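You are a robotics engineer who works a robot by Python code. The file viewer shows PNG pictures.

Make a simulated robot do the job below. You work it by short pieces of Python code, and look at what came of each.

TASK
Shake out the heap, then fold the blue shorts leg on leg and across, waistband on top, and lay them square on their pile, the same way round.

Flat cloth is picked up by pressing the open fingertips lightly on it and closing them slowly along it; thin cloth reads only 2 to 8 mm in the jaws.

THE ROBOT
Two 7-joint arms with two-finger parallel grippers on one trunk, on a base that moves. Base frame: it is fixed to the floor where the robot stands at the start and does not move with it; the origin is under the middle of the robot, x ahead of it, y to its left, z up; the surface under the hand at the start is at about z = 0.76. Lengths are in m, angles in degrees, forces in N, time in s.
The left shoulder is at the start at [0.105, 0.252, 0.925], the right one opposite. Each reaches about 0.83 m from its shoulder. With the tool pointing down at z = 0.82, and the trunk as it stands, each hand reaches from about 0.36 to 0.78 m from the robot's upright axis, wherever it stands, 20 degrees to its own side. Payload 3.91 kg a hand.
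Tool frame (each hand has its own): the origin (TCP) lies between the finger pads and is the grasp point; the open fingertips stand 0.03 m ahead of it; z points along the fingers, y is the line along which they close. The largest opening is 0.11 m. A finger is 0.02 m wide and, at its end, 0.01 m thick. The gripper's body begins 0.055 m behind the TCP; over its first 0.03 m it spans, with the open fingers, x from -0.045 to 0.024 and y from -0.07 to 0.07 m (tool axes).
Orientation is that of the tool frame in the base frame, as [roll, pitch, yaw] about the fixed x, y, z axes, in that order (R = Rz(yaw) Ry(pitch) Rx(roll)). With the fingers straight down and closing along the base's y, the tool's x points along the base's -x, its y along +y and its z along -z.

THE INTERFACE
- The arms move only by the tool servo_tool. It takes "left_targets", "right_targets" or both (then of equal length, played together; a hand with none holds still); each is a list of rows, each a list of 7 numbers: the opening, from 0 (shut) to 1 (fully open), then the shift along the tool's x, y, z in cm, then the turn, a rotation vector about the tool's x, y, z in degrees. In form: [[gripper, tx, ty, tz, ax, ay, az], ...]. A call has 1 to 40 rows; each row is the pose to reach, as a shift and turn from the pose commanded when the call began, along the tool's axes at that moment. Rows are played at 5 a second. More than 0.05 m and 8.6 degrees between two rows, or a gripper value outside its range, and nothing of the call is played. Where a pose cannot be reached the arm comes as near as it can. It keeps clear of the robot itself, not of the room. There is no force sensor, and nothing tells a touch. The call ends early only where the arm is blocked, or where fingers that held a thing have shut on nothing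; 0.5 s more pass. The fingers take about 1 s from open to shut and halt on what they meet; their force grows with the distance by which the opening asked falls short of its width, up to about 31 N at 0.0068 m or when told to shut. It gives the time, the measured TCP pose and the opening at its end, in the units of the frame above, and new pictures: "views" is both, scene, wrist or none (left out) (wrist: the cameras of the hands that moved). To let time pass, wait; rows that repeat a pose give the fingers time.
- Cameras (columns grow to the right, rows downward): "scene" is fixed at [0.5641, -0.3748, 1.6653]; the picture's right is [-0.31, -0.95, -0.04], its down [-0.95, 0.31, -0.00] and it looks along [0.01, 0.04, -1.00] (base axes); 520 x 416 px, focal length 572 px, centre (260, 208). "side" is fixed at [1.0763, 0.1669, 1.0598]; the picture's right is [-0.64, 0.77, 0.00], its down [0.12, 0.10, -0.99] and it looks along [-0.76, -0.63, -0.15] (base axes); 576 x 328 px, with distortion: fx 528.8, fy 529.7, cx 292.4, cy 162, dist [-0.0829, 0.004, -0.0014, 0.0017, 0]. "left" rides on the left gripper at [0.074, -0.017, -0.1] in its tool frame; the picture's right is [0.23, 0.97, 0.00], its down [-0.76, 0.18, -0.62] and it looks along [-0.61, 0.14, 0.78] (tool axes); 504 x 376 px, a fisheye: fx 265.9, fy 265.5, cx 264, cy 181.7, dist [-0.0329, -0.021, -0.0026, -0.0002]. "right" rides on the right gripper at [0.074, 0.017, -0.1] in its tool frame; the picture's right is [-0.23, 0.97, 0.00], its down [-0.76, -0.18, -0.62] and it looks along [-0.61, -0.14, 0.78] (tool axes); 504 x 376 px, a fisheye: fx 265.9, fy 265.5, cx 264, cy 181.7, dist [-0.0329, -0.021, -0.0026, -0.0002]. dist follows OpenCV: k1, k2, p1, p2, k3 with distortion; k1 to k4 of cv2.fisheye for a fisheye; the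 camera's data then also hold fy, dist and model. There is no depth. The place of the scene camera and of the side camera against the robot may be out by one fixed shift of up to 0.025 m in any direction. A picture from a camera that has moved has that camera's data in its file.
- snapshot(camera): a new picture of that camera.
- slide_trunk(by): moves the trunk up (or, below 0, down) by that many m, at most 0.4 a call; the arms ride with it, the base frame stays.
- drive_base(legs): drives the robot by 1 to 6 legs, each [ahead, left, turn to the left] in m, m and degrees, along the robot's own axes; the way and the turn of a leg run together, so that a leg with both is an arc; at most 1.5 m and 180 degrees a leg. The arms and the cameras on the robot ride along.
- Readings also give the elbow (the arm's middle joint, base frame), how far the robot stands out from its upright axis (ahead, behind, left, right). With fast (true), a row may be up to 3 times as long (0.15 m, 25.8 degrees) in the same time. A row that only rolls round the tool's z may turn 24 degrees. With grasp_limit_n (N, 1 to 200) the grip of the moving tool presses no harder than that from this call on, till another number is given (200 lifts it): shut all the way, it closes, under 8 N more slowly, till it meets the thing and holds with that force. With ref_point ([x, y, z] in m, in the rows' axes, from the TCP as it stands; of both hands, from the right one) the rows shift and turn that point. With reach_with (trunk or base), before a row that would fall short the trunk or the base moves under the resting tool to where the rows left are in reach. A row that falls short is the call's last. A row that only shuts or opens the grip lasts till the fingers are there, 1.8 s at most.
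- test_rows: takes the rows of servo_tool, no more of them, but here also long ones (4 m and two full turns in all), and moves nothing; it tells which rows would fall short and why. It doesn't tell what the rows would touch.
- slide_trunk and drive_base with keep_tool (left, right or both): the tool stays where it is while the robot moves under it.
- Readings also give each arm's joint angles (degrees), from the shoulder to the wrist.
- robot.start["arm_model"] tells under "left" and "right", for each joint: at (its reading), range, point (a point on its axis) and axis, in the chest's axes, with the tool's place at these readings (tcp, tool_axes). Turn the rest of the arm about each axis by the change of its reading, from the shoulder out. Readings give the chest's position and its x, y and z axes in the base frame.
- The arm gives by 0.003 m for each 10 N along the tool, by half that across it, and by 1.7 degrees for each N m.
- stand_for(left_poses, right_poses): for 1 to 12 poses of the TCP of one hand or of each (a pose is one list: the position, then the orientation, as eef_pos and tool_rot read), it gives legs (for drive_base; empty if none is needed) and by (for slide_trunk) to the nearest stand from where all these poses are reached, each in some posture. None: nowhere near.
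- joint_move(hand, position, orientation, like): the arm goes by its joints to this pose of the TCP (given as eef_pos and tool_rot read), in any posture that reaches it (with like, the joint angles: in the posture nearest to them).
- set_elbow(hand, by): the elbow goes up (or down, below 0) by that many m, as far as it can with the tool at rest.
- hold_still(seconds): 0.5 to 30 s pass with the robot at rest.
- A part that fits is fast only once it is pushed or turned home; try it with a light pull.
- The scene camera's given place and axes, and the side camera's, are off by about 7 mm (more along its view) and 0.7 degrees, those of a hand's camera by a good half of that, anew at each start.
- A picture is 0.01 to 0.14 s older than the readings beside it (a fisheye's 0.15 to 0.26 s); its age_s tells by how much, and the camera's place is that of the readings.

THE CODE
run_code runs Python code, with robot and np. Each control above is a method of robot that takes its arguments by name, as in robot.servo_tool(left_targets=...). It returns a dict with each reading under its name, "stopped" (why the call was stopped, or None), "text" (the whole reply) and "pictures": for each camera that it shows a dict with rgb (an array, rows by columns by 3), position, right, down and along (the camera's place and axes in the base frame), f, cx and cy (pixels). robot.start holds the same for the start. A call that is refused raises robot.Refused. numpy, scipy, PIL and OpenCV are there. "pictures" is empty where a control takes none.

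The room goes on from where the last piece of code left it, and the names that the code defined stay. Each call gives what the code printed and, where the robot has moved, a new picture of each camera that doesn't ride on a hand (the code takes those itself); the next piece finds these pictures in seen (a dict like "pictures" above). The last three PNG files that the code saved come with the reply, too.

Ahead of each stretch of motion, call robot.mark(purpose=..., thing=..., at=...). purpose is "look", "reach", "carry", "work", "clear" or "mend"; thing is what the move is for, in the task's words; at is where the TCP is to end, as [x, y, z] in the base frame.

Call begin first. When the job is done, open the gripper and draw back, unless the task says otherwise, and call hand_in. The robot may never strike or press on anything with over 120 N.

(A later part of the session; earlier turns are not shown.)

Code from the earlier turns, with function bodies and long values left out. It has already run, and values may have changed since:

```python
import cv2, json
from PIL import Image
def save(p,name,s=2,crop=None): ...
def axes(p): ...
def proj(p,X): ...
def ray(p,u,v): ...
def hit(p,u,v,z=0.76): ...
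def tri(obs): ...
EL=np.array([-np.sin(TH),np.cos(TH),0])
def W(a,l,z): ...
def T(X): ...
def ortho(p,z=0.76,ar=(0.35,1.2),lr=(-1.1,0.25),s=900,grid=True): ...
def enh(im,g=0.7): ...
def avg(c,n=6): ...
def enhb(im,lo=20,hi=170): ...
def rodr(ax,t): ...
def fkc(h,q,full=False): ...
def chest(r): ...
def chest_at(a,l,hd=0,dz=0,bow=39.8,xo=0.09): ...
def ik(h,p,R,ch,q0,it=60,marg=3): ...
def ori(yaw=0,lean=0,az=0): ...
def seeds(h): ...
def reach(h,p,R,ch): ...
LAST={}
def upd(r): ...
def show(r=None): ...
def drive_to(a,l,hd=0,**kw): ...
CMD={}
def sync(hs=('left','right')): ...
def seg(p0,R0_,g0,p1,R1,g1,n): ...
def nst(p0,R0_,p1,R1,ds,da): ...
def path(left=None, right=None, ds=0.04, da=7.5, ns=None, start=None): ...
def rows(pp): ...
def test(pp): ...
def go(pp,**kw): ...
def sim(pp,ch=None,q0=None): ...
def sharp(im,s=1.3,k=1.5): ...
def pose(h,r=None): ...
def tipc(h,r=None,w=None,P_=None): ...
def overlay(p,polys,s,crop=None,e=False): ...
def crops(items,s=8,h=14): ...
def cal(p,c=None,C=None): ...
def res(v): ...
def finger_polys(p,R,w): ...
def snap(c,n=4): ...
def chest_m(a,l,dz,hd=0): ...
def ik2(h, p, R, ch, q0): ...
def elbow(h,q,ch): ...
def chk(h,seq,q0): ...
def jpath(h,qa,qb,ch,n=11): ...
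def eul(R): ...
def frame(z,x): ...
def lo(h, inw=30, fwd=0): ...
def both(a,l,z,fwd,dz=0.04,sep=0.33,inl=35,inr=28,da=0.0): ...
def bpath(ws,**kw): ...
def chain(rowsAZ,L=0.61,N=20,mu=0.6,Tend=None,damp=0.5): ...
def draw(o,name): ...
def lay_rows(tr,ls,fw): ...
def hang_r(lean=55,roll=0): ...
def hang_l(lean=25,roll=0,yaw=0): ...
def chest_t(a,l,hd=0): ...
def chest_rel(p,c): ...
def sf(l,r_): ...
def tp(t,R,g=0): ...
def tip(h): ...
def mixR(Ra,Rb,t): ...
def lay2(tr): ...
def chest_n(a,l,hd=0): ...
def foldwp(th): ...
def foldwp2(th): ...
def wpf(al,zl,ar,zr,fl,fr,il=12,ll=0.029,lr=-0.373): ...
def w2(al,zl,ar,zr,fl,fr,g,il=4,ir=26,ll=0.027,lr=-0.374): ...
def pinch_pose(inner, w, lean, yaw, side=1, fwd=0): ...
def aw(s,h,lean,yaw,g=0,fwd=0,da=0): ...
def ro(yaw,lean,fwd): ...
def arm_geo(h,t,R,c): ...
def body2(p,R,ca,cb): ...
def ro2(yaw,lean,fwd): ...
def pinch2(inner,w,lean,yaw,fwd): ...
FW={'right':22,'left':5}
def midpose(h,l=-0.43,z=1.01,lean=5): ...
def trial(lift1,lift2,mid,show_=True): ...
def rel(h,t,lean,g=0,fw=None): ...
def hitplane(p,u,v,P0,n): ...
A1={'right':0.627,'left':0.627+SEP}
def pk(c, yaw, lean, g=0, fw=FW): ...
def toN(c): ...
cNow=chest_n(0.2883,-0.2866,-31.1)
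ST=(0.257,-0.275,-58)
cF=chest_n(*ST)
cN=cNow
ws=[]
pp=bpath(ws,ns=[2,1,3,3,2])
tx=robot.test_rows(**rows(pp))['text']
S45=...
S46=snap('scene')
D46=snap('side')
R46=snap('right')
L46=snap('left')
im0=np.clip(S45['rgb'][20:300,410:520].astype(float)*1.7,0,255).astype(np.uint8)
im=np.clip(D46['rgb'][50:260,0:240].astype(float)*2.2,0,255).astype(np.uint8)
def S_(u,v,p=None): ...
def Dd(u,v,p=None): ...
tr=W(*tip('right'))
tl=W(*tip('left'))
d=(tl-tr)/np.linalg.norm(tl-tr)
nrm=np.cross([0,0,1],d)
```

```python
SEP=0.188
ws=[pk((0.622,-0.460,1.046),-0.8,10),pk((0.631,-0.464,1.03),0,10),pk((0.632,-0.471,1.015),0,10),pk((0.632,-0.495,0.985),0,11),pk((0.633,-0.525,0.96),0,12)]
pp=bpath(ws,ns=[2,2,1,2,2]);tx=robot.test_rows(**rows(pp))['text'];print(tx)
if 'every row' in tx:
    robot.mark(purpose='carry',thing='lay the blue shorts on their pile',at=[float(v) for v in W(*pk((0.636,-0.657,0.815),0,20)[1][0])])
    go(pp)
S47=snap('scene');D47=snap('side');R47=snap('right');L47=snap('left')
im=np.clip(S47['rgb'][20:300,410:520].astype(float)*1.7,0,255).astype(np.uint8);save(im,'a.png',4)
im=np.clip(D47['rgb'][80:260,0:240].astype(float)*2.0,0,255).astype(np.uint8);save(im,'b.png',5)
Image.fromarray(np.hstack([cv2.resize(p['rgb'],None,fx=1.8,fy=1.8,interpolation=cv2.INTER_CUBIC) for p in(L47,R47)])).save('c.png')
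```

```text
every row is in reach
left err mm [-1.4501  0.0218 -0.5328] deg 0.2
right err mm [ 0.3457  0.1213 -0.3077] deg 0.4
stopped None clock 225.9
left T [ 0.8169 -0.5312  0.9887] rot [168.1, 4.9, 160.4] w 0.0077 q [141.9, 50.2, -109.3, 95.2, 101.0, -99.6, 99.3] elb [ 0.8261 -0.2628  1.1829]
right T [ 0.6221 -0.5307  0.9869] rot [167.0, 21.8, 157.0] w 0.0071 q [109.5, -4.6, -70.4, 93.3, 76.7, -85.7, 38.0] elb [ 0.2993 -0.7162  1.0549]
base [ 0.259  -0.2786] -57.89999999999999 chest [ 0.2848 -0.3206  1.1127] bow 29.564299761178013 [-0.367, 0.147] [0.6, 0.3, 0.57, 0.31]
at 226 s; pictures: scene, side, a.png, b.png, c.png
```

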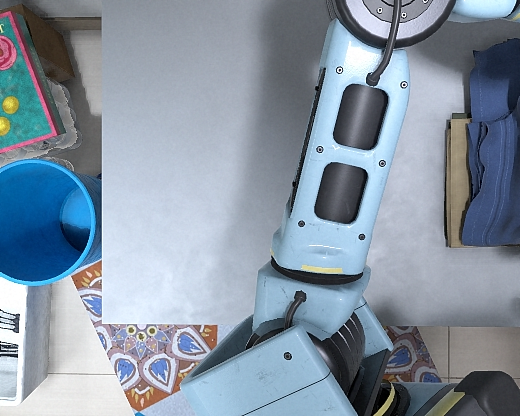

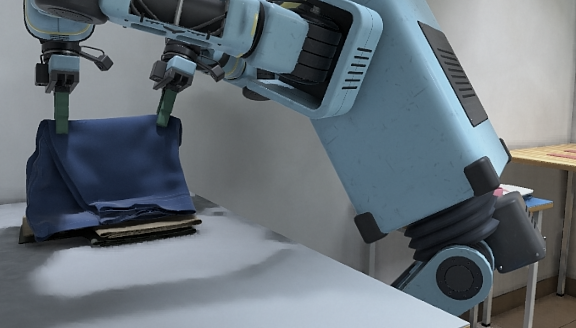

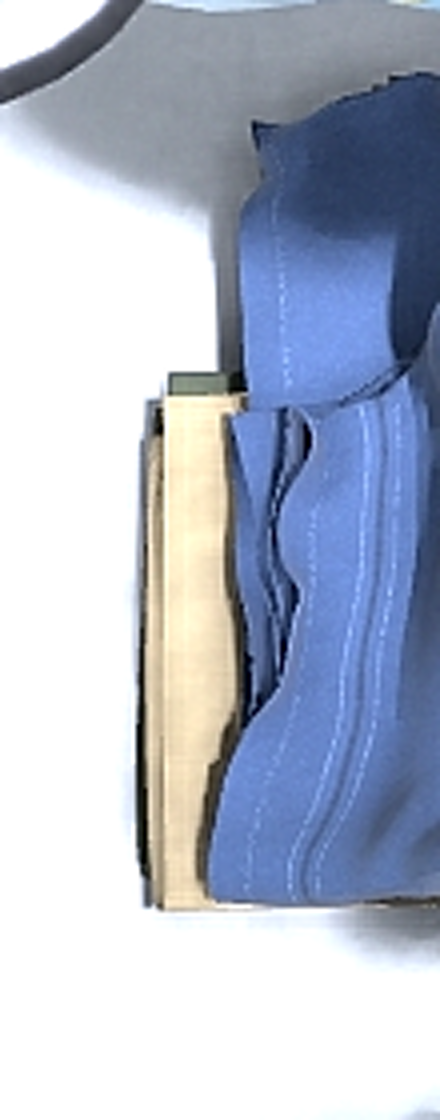

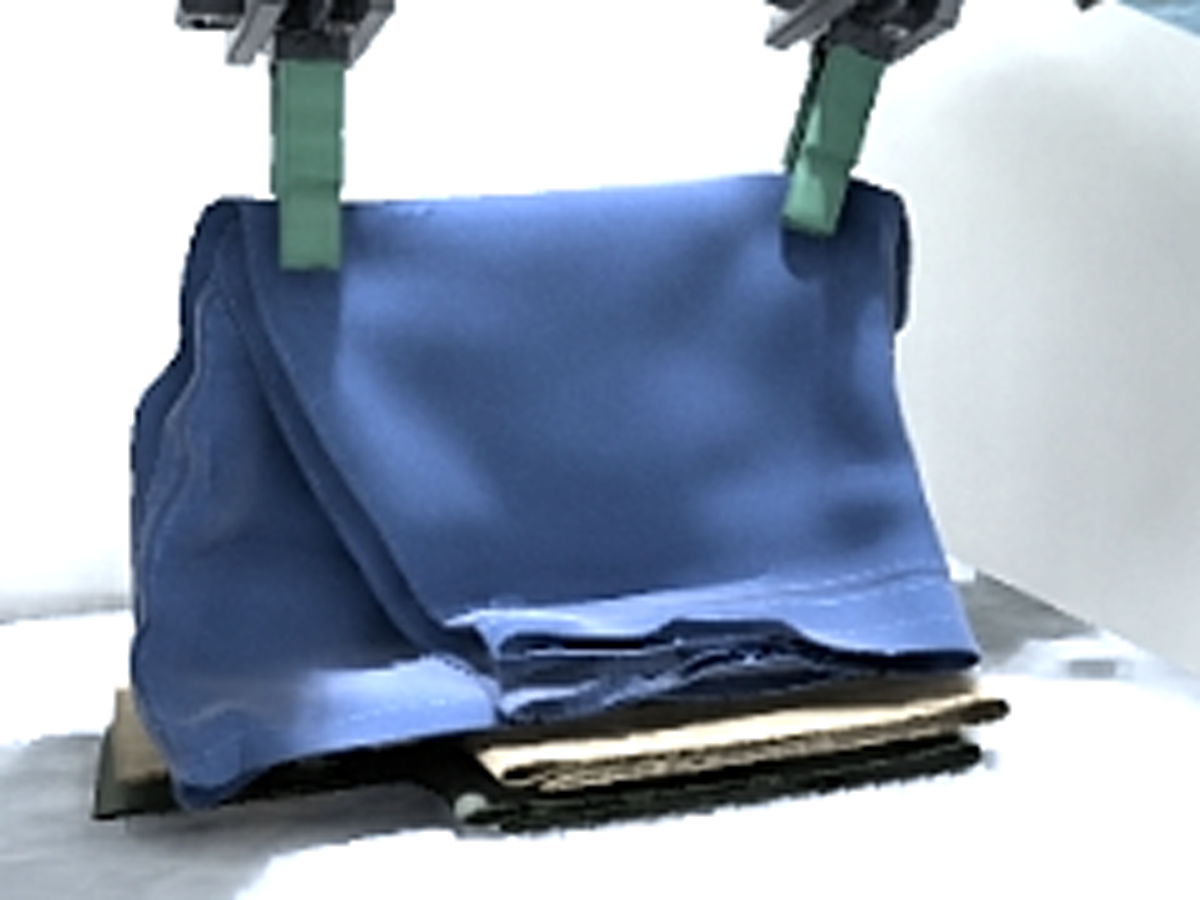

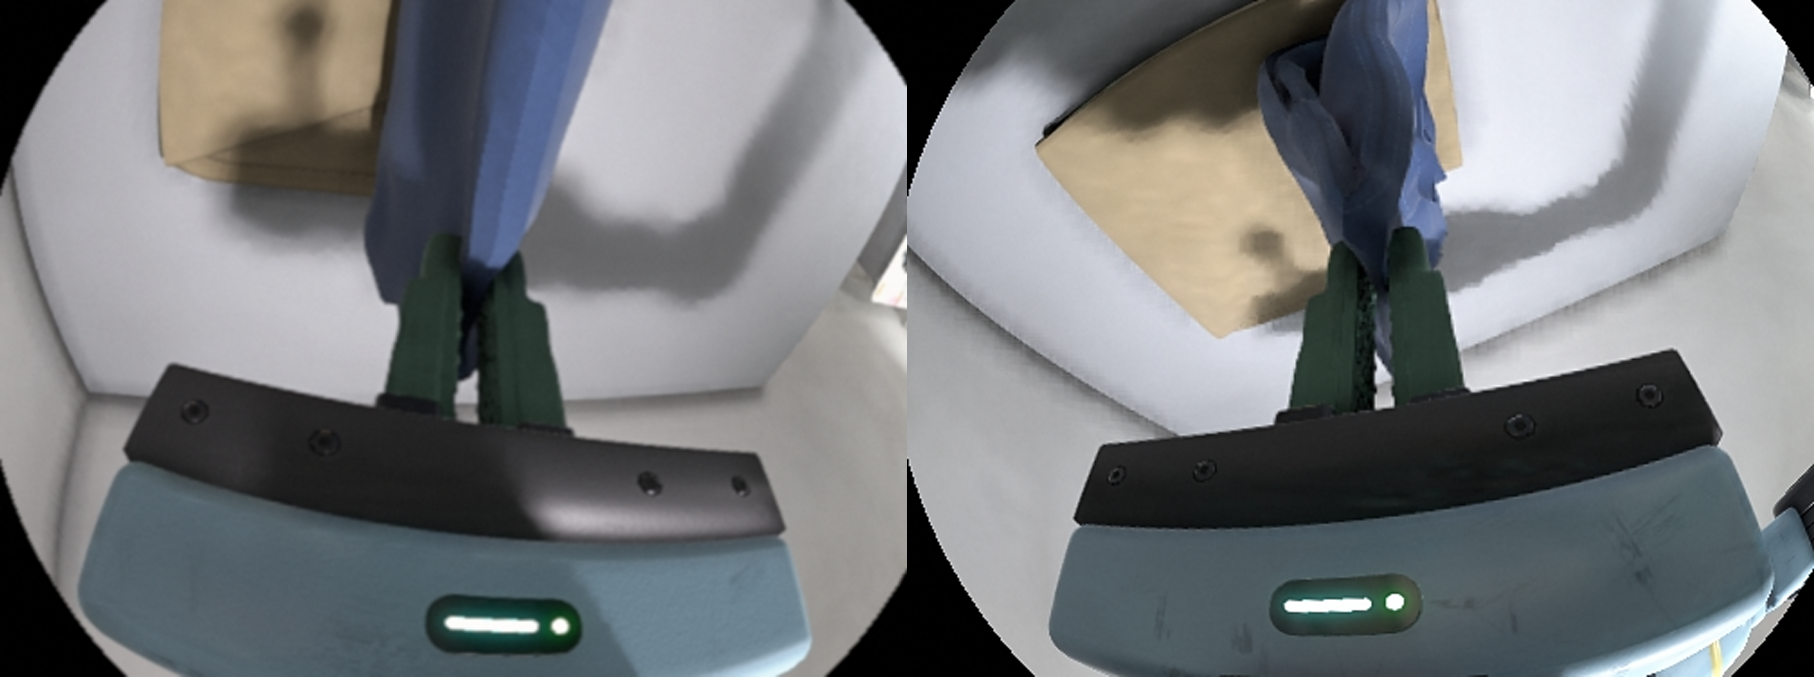

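```python
ws=[pk((0.634,-0.590,0.897),0,15),pk((0.635,-0.634,0.848),0,18),pk((0.636,-0.660,0.816),0,20)]
pp=bpath(ws,ns=[4,3,3]);sim(pp);tx=robot.test_rows(**rows(pp))['text'];print(tx)
if 'every row' in tx:
    go(pp)
S48=snap('scene');D48=snap('side');R48=snap('right');L48=snap('left')
im=np.clip(S48['rgb'][20:300,410:520].astype(float)*1.7,0,255).astype(np.uint8);save(im,'a.png',4)
im=np.clip(D48['rgb'][130:260,0:240].astype(float)*2.0,0,255).astype(np.uint8);save(im,'b.png',5)
Image.fromarray(np.hstack([cv2.resize(p['rgb'],None,fx=1.8,fy=1.8,interpolation=cv2.INTER_CUBIC) for p in(L48,R48)])).save('c.png')
```

```text
left max err 0.0000 at 9 q end [ 120.   17. -113.   44.   99.  -94.   83.]
right max err 0.0000 at 6 q end [ 96.   5. -72.  74.  80. -74.   8.]
every row is in reach
left err mm [-2.0687 -0.5547  1.7165] deg 0.4
right err mm [0.9297 0.7211 1.762 ] deg 0.6
stopped None clock 228.6
left T [ 0.8193 -0.6708  0.8458] rot [160.2, 4.4, 160.1] w 0.0077 q [119.5, 16.8, -111.1, 43.9, 98.6, -94.5, 82.9] elb [ 0.74   -0.4409  1.0931]
right T [ 0.6257 -0.6688  0.8439] rot [158.3, 21.1, 153.6] w 0.0071 q [95.8, 4.6, -71.2, 73.6, 79.6, -73.6, 7.8] elb [ 0.2462 -0.7305  0.9792]
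base [ 0.259  -0.2785] -57.89999999999999 chest [ 0.2842 -0.3199  1.1137] bow 29.45237900999347 [-0.367, 0.147] [0.74, 0.3, 0.4, 0.33]
at 229 s; pictures: scene, side, a.png, b.png, c.png
```

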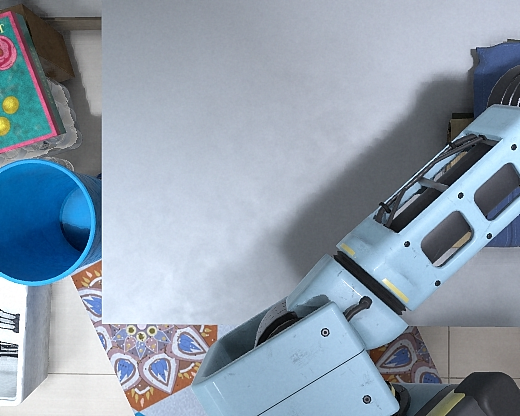

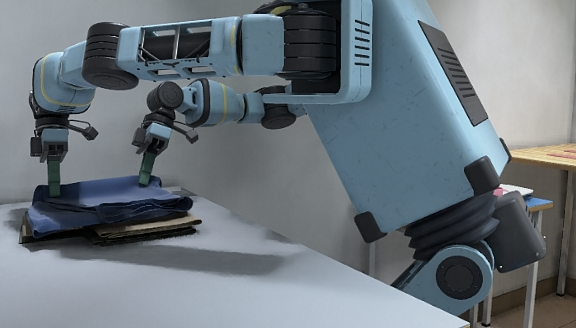

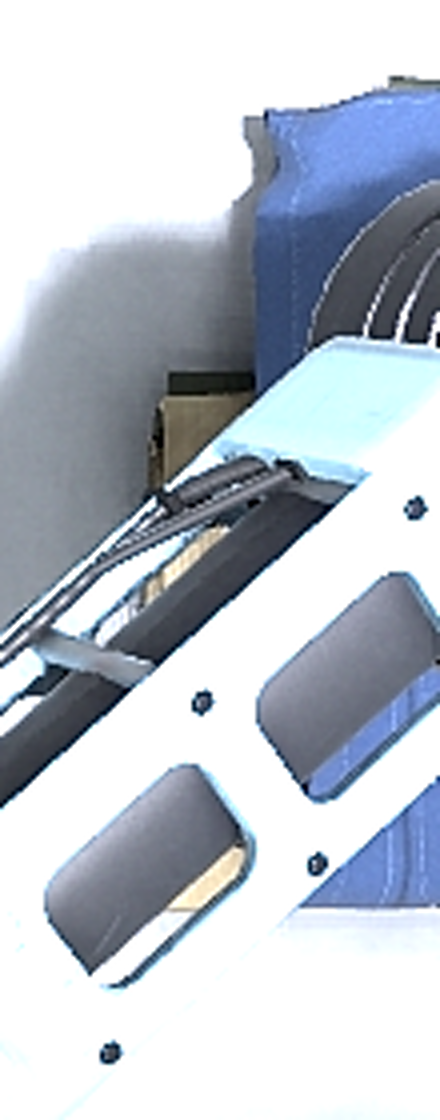

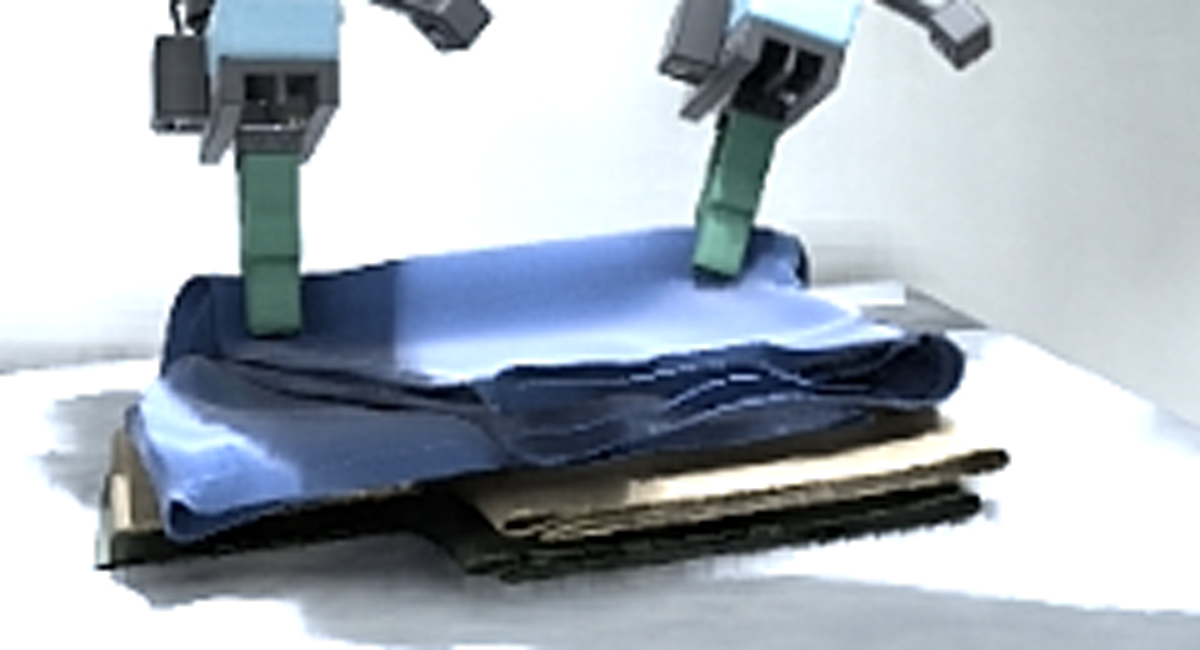

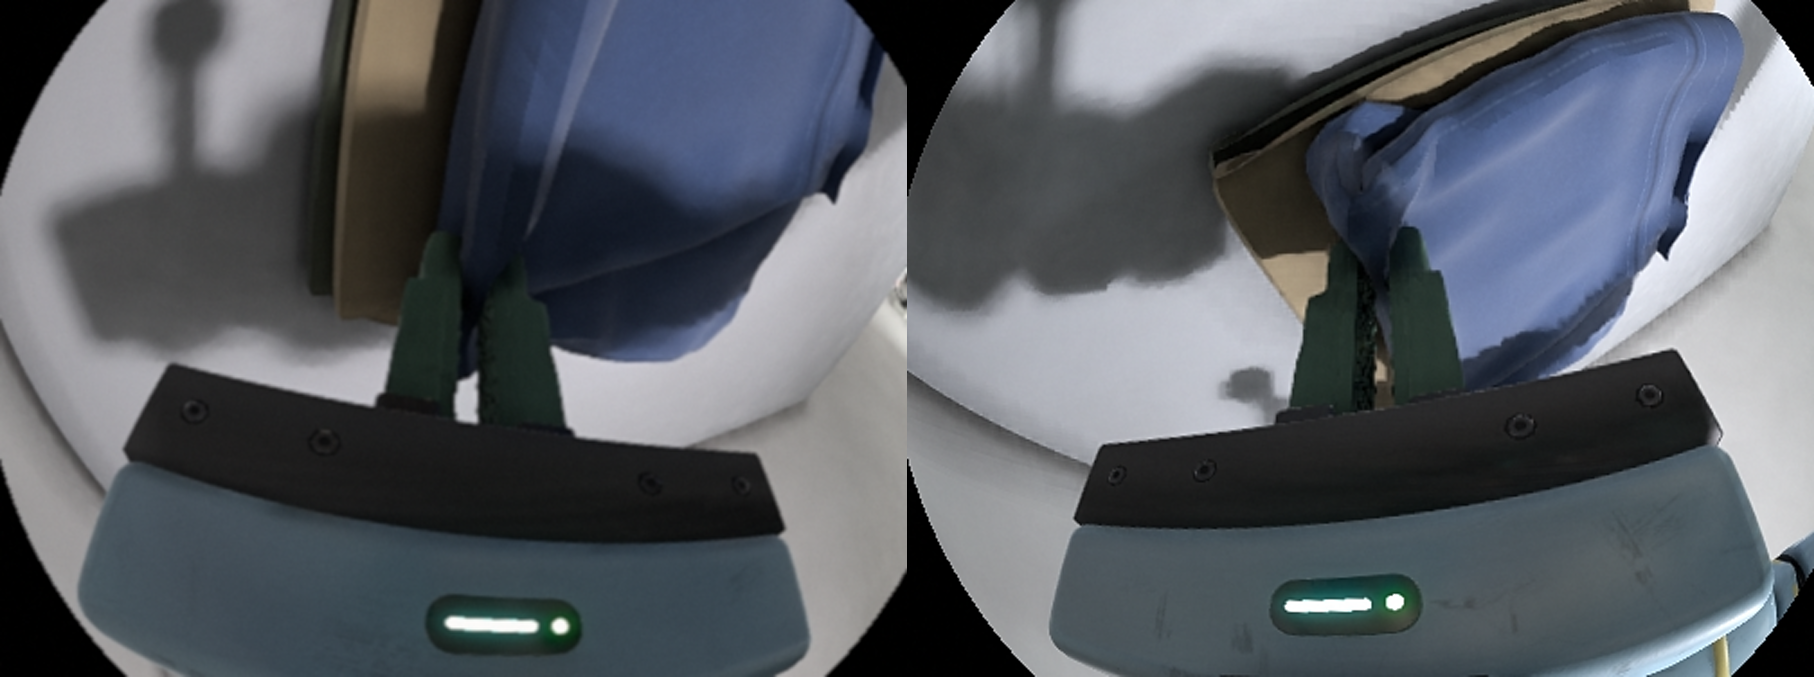

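```python
INN={'right':(0.636,-0.6565),'left':(0.824,-0.6565)}
ws={h:[pinch2((INN[h][0],INN[h][1]-dl,z),w,le,0,FW[h]) for w,le,dl,z in((0.018,20,0.0,0.8165),(0.03,19,0.001,0.816),(0.042,17,0.002,0.8155),(0.052,14.5,0.003,0.815))] for h in INN}
pp=path(**ws,ns=[1]*4);tx=robot.test_rows(**rows(pp))['text'];print(tx)
if 'every row' in tx:
    robot.mark(purpose='clear',thing='let go of the blue shorts on their pile',at=[float(v) for v in pp['right'][-1][0]])
    go(pp)
S49=snap('scene');D49=snap('side');R49=snap('right');L49=snap('left')
im=np.clip(D49['rgb'][130:260,0:240].astype(float)*2.0,0,255).astype(np.uint8);save(im,'b.png',5)
Image.fromarray(np.hstack([cv2.resize(p['rgb'],None,fx=1.8,fy=1.8,interpolation=cv2.INTER_CUBIC) for p in(L49,R49)])).save('c.png')
```

```text
every row is in reach
left err mm [-1.7025 -0.3151  0.676 ] deg 0.2
right err mm [-0.2544 -0.2084  0.3804] deg 0.2
stopped None clock 229.8
left T [ 0.8197 -0.6925  0.8381] rot [165.4, 4.9, 160.2] w 0.0519 q [118.3, 15.5, -109.5, 41.4, 97.5, -89.9, 82.4] elb [ 0.7335 -0.4463  1.0869]
right T [ 0.6245 -0.6918  0.8358] rot [164.2, 21.4, 155.7] w 0.0525 q [96.9, 5.1, -72.7, 72.5, 76.1, -73.3, 6.2] elb [ 0.2448 -0.733   0.983 ]
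base [ 0.259  -0.2785] -57.89999999999999 chest [ 0.2844 -0.3203  1.1136] bow 29.48528403962201 [-0.367, 0.147] [0.74, 0.3, 0.39, 0.33]
at 230 s; pictures: scene, side, b.png, c.png
```

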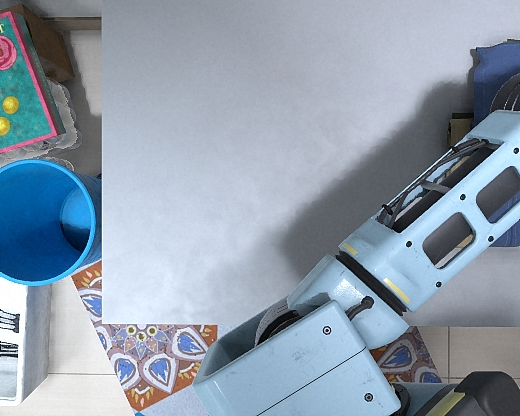

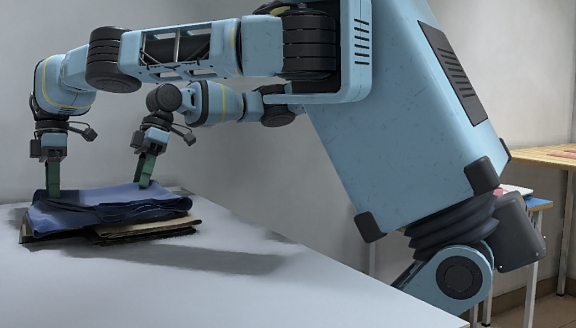

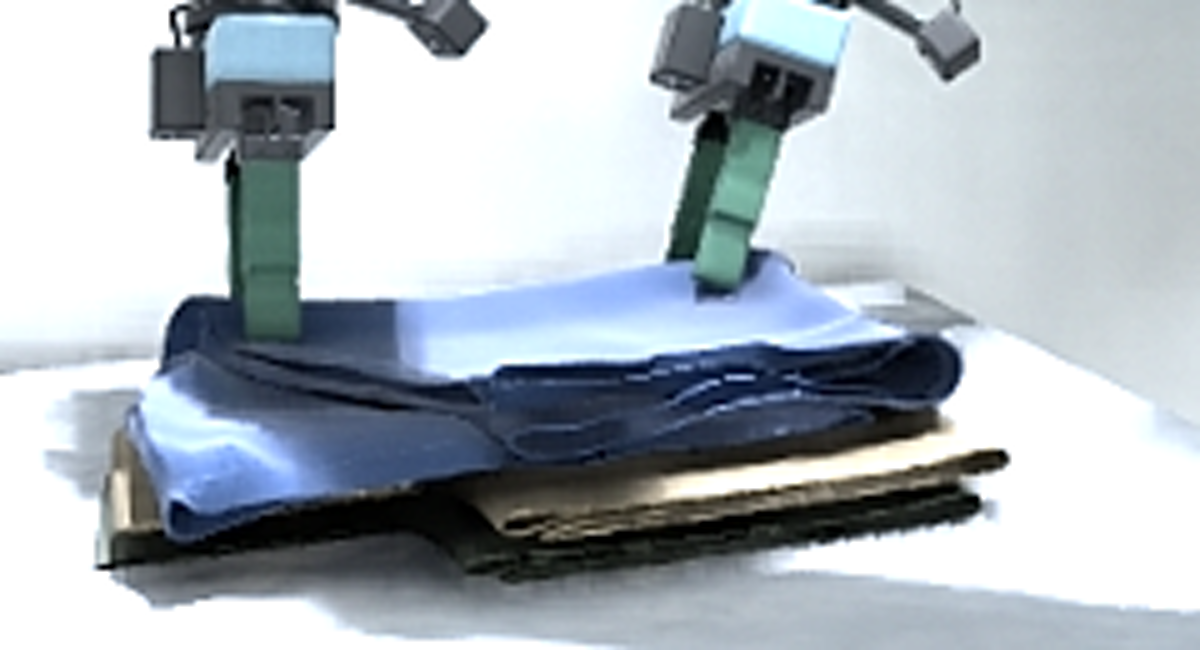

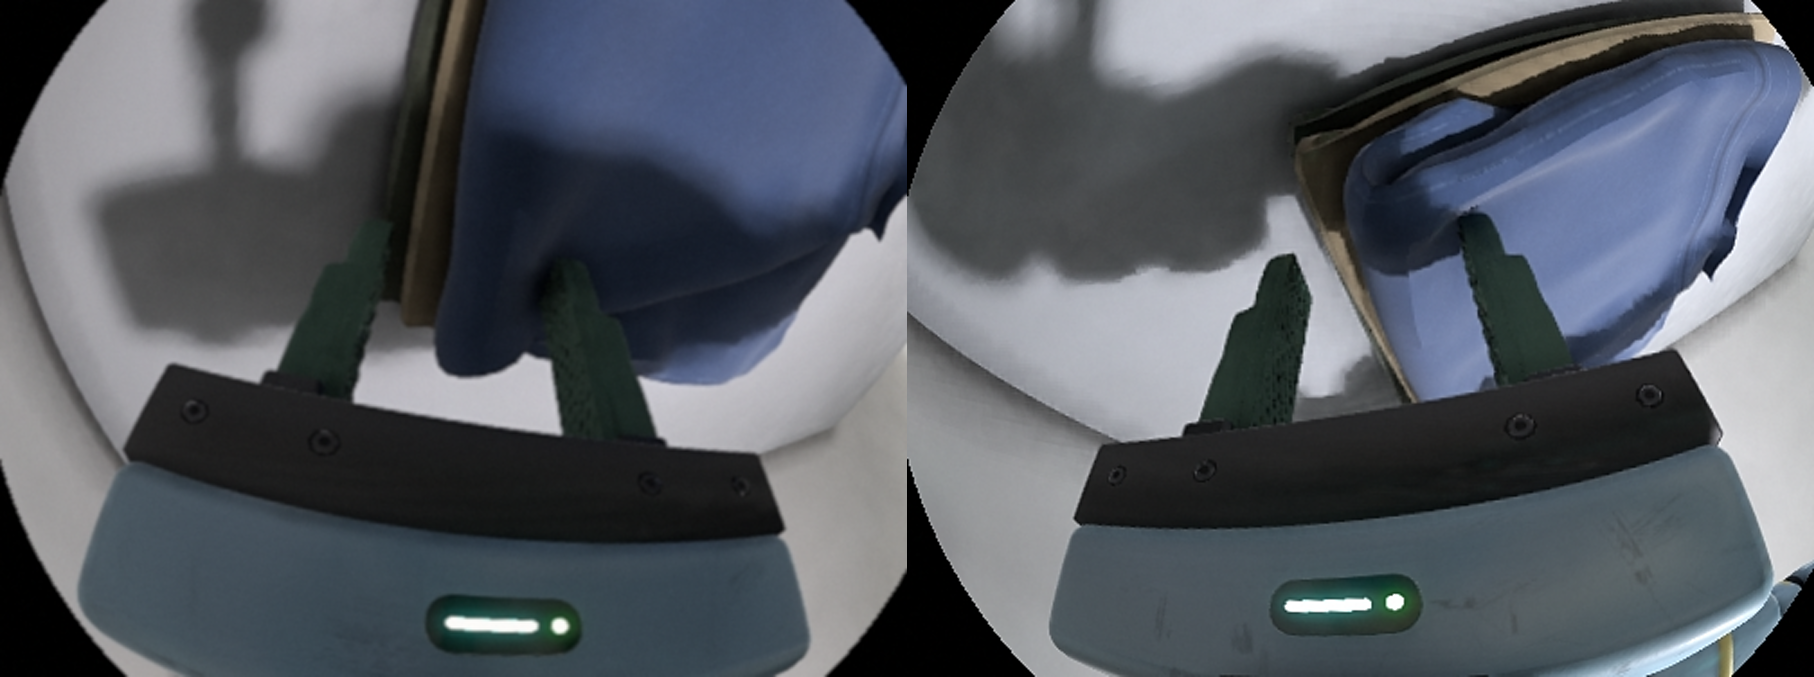

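```python
ws={h:[pinch2((INN[h][0],INN[h][1]-dl,z+(0.002 if h=='right' and z<0.81 else 0)),0.052,le,0,FW[h]) for le,dl,z in((12,0.008,0.828),(9,0.019,0.83),(8,0.021,0.815),(8,0.021,0.805),(8,0.021,0.800))] for h in INN}
pp=path(**ws,ns=[1]*5);tx=robot.test_rows(**rows(pp))['text'];print(tx)
if 'every row' in tx:
    robot.mark(purpose='work',thing='press the fold of the blue shorts flat',at=[float(v) for v in pp['right'][-1][0]])
    go(pp)
S50=snap('scene');D50=snap('side');R50=snap('right');L50=snap('left')
im=np.clip(D50['rgb'][130:260,0:240].astype(float)*2.0,0,255).astype(np.uint8);save(im,'b.png',5)
Image.fromarray(np.hstack([cv2.resize(p['rgb'],None,fx=1.8,fy=1.8,interpolation=cv2.INTER_CUBIC) for p in(L50,R50)])).save('c.png')
```

```text
every row is in reach
left err mm [-2.3761 -0.7795  4.7235] deg 0.4
right err mm [-0.4218 -0.0635  2.5737] deg 0.6
stopped None clock 231.2
left T [ 0.819  -0.7082  0.8307] rot [171.6, 5.1, 160.8] w 0.0522 q [118.4, 16.8, -109.3, 43.7, 97.6, -83.6, 84.0] elb [ 0.7394 -0.4422  1.0861]
right T [ 0.6243 -0.7072  0.8285] rot [171.0, 22.2, 158.3] w 0.0524 q [98.4, 5.6, -75.7, 73.1, 72.0, -71.6, 6.8] elb [ 0.2442 -0.7377  0.988 ]
base [ 0.259  -0.2786] -57.89999999999999 chest [ 0.2839 -0.32    1.1122] bow 29.537954328377523 [-0.367, 0.147] [0.73, 0.3, 0.4, 0.33]
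at 233 s; pictures: scene, side, b.png, c.png
```

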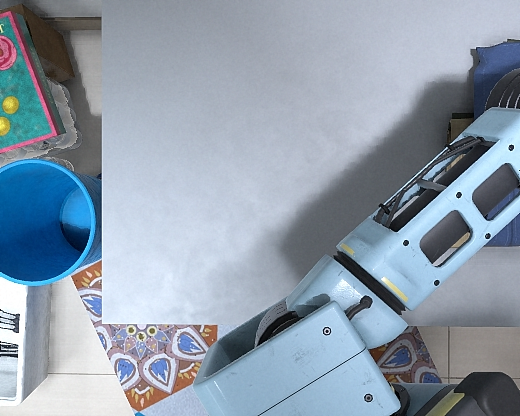

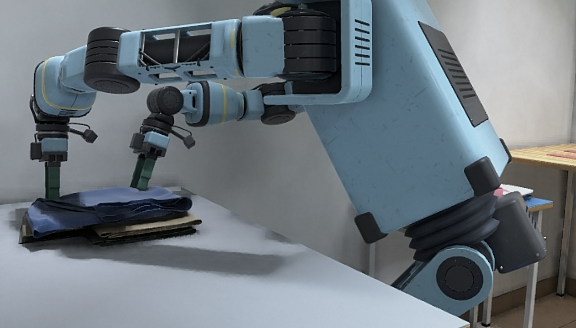

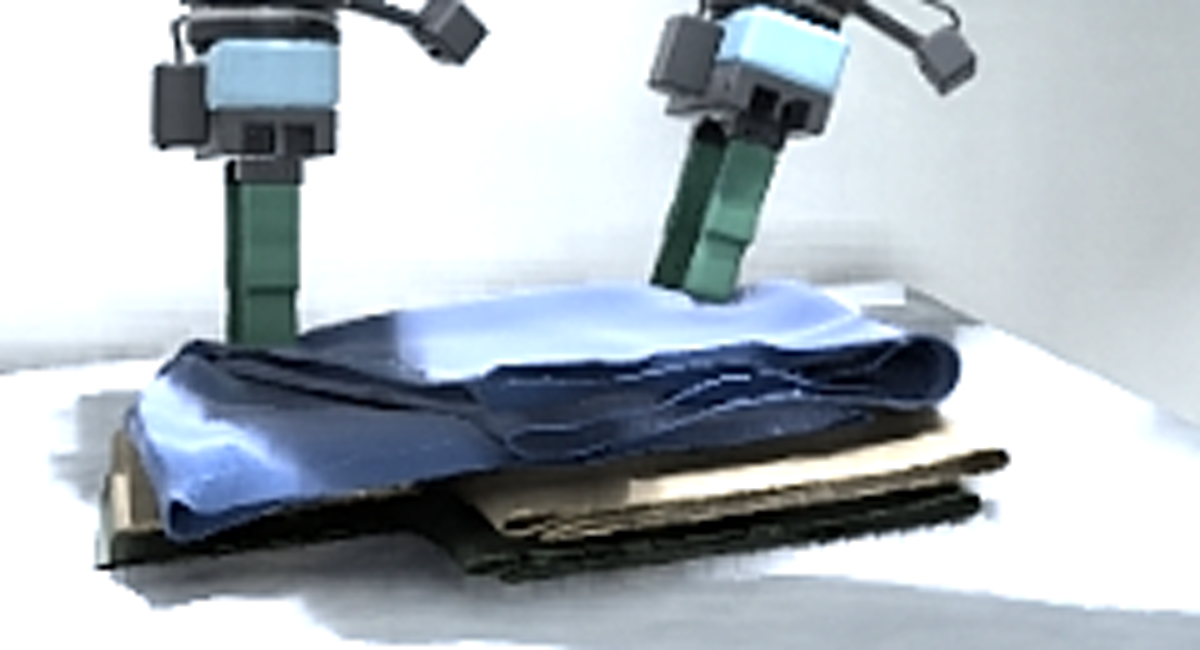

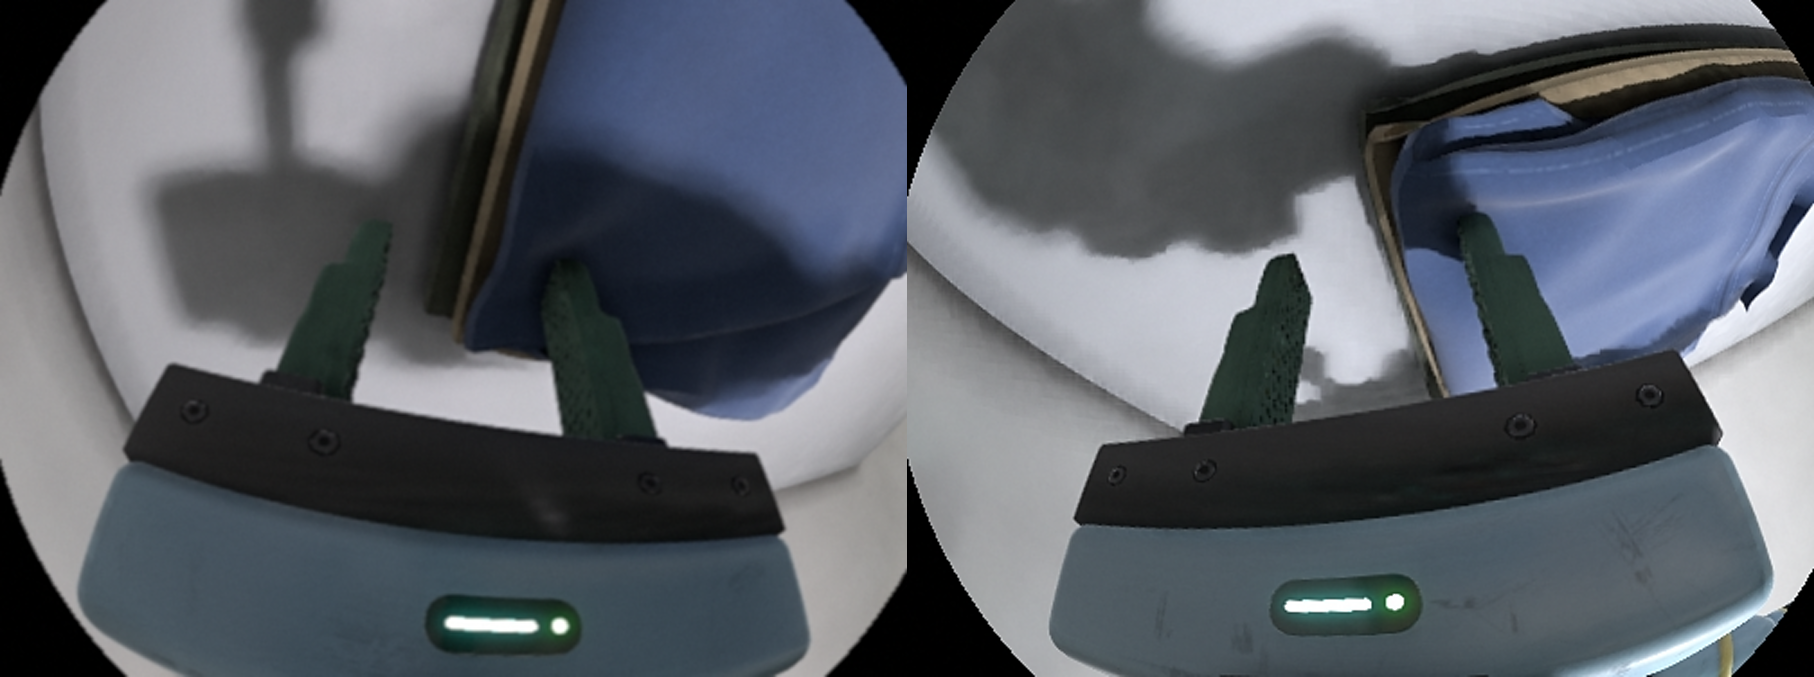

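```python
g=0.052/0.11
t={h:tip(h) for h in INN}
ws={'right':[tp(t['right']+[0,0,0.04],CMD['right'][1],g),tp((0.64,-0.60,0.98),ro2(0,6,10),g)],
    'left':[tp(t['left']+[0,0,0.04],CMD['left'][1],g),tp((0.86,-0.55,0.99),ro2(0,2,5),g)]}
pp=path(**ws,ns=[2,6]);q=sim(pp);print(elbow('right',q['right'],chest(LAST)));tx=robot.test_rows(**rows(pp))['text'];print(tx)
if 'every row' in tx:
    robot.mark(purpose='clear',thing='blue shorts on their pile',at=[float(v) for v in pp['right'][-1][0]])
    go(pp)
S51=snap('scene');D51=snap('side');R51=snap('right');L51=snap('left')
im=np.clip(D51['rgb'][150:260,0:240].astype(float)*2.0,0,255).astype(np.uint8);save(im,'b.png',6)
Image.fromarray(np.hstack([cv2.resize(p['rgb'],None,fx=1.8,fy=1.8,interpolation=cv2.INTER_CUBIC) for p in(L51,R51)])).save('c.png')
Image.fromarray(np.hstack([ortho(p,0.80,(0.52,0.96),(-0.76,-0.38),1600) for p in(L51,R51,S51)])).save('a.png')
```

```text
left max err 0.0002 at 0 q end [ 143.   52. -106.   89.   99.  -95.   92.]
right max err 0.0000 at 2 q end [118.  -9. -70.  72.  84. -97.  22.]
[ 0.3184 -0.7021  1.1026]
every row is in reach
left err mm [-0.1432  0.0623  0.1324] deg 0.2
right err mm [0.0807 1.1091 0.3176] deg 0.1
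stopped None clock 236.2
left T [ 0.8572 -0.551   1.02  ] rot [177.9, 4.8, 161.3] w 0.0519 q [143.4, 52.1, -106.6, 88.8, 99.6, -95.2, 92.3] elb [ 0.8275 -0.2506  1.187 ]
right T [ 0.6349 -0.602   1.0097] rot [173.8, 10.0, 160.6] w 0.0525 q [117.9, -8.6, -70.5, 72.7, 84.1, -96.7, 22.6] elb [ 0.3182 -0.7034  1.1032]
base [ 0.2591 -0.2786] -57.89999999999999 chest [ 0.2848 -0.3205  1.1124] bow 29.564299761178013 [-0.367, 0.147] [0.61, 0.3, 0.57, 0.31]
at 236 s; pictures: scene, side, b.png, c.png, a.png
```

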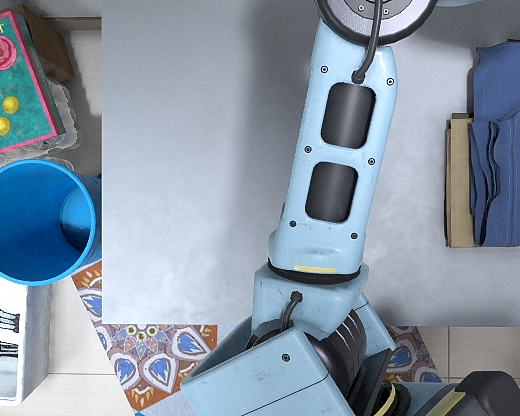

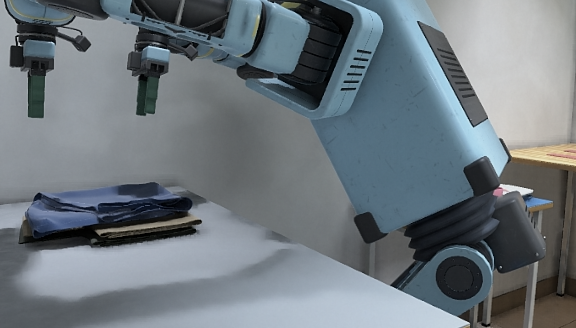

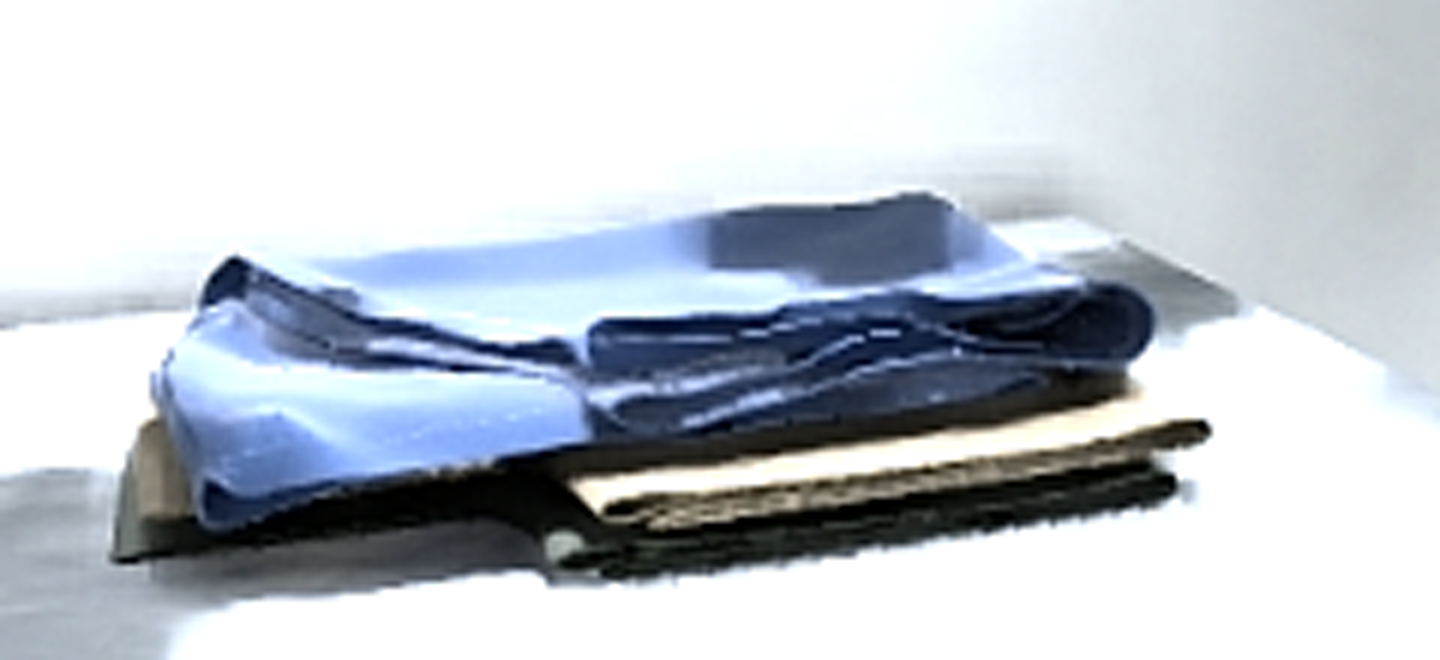

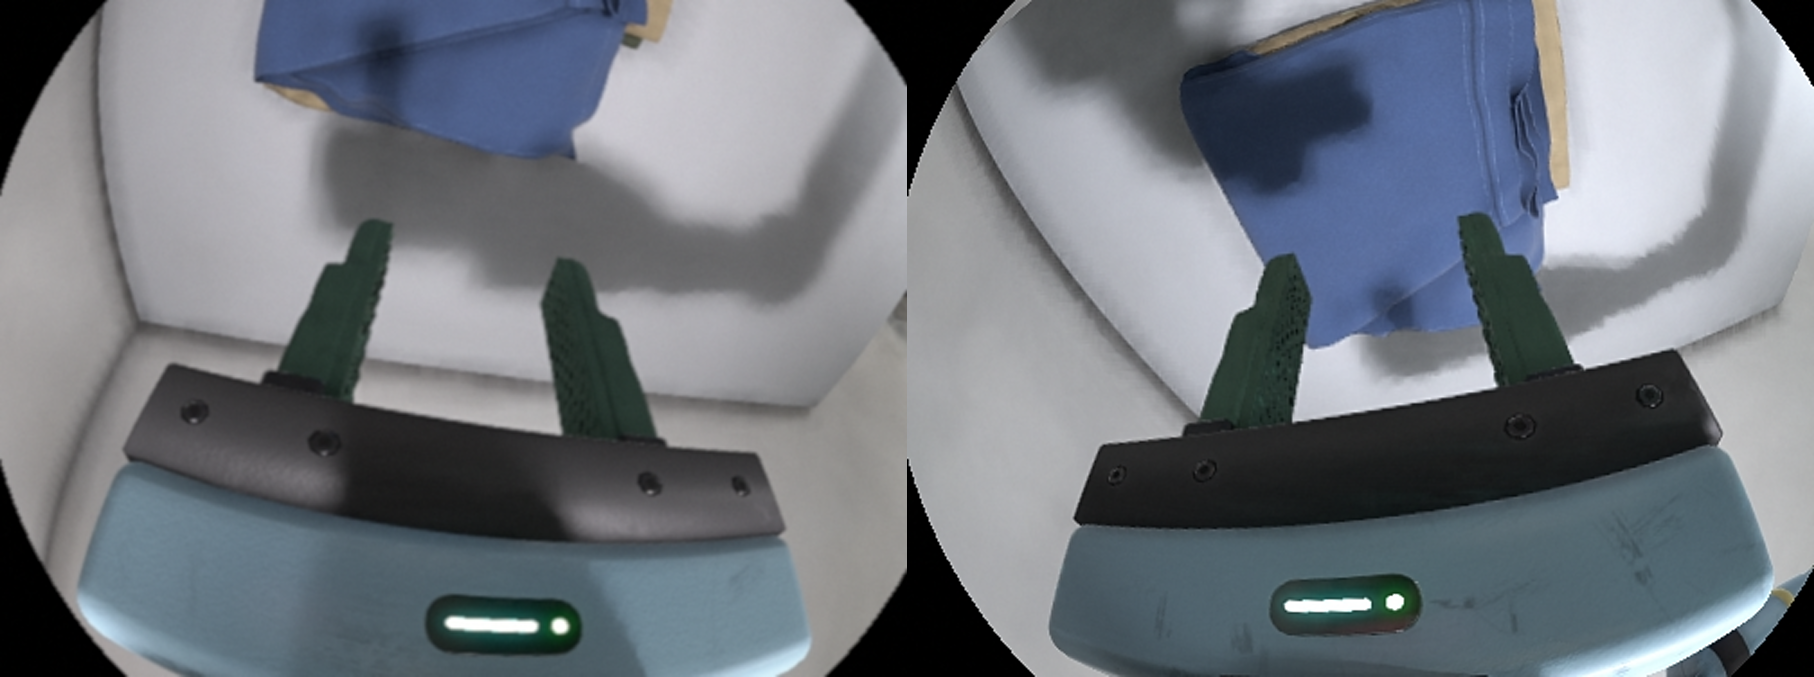

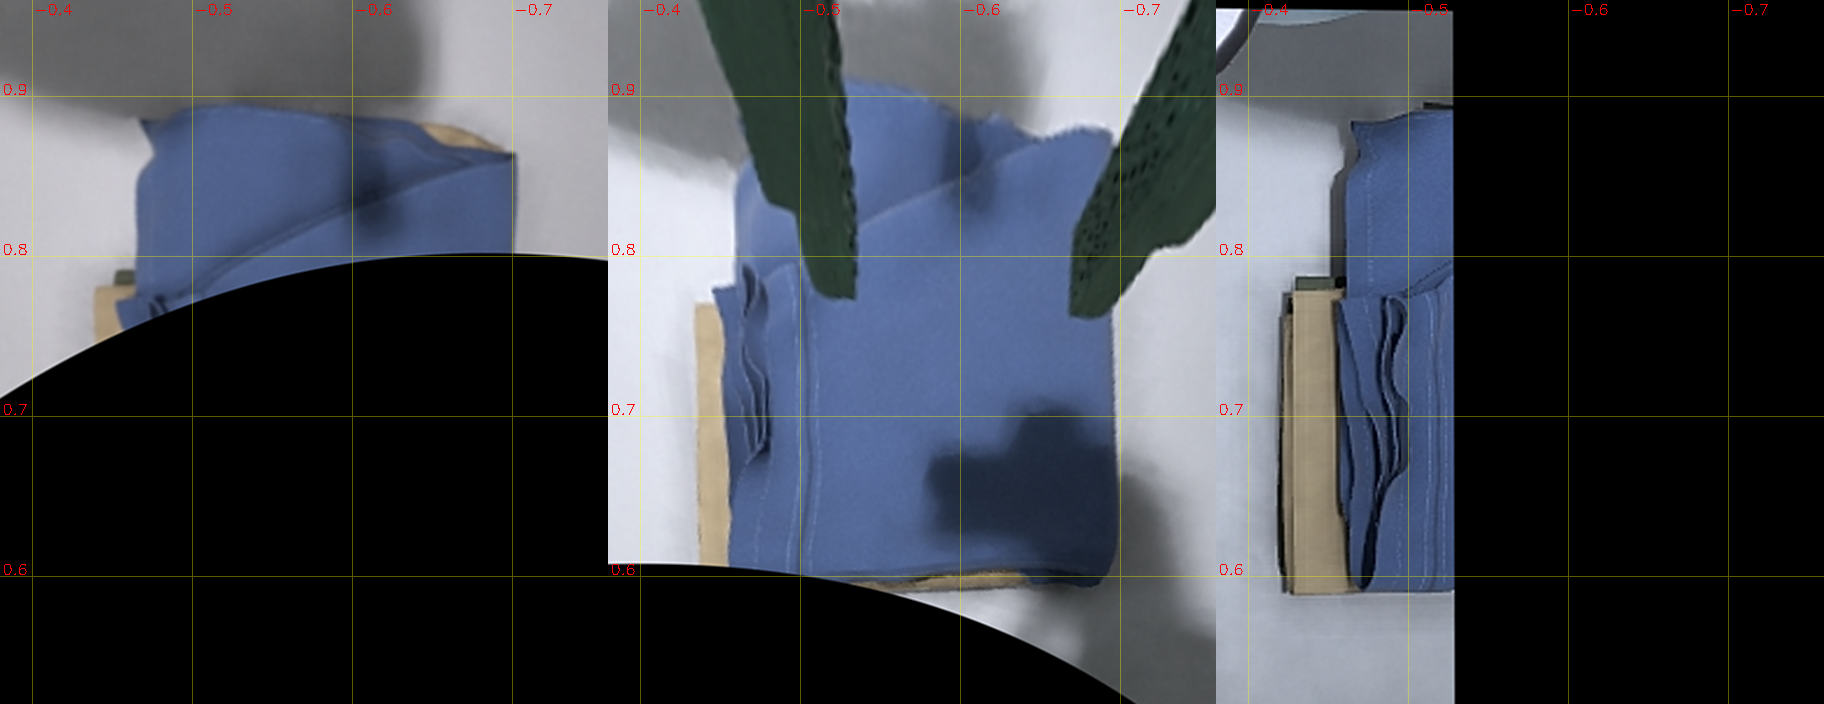

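```python
im=np.clip(S51['rgb'][30:260,430:520].astype(float)*1.7,0,255).astype(np.uint8);save(im,'a.png',6)
im=np.clip(R51['rgb'][0:210,140:390].astype(float)*1.4,0,255).astype(np.uint8);save(im,'c.png',5)
def Db(u,v): return (D51,(u+.5)/6-.5,150+(v+.5)/6-.5)
for nm,u,v,l in(('fold near top',920,192,-0.68),('fold mid top',600,232,-0.675),('fold far top',238,257,-0.685),('waist top far',600,320,-0.475),('waist top mid',880,290,-0.48),('waist near top',1110,283,-0.462),('waist near bottom',1110,365,-0.46),('hem far low',215,525,-0.465),('hem mid',560,445,-0.465),('pile waist near',1205,422,-0.434),('pile waist far',600,497,-0.434),('leg bulge',215,305,-0.60)):
    print(nm,np.round(T(hitplane(*Db(u,v),W(0.7,l,0.8),EL)),3))
```

```text
fold near top [ 0.605 -0.68   0.819]
fold mid top [ 0.727 -0.675  0.818]
fold far top [ 0.85  -0.685  0.821]
waist top far [ 0.769 -0.475  0.832]
waist top mid [ 0.68  -0.48   0.829]
waist near top [ 0.61  -0.462  0.826]
waist near bottom [ 0.612 -0.46   0.8  ]
hem far low [ 0.884 -0.465  0.788]
hem mid [ 0.785 -0.465  0.798]
pile waist near [ 0.59  -0.434  0.784]
pile waist far [ 0.781 -0.434  0.789]
leg bulge [ 0.866 -0.6    0.823]
at 236 s; pictures: a.png, c.png
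```

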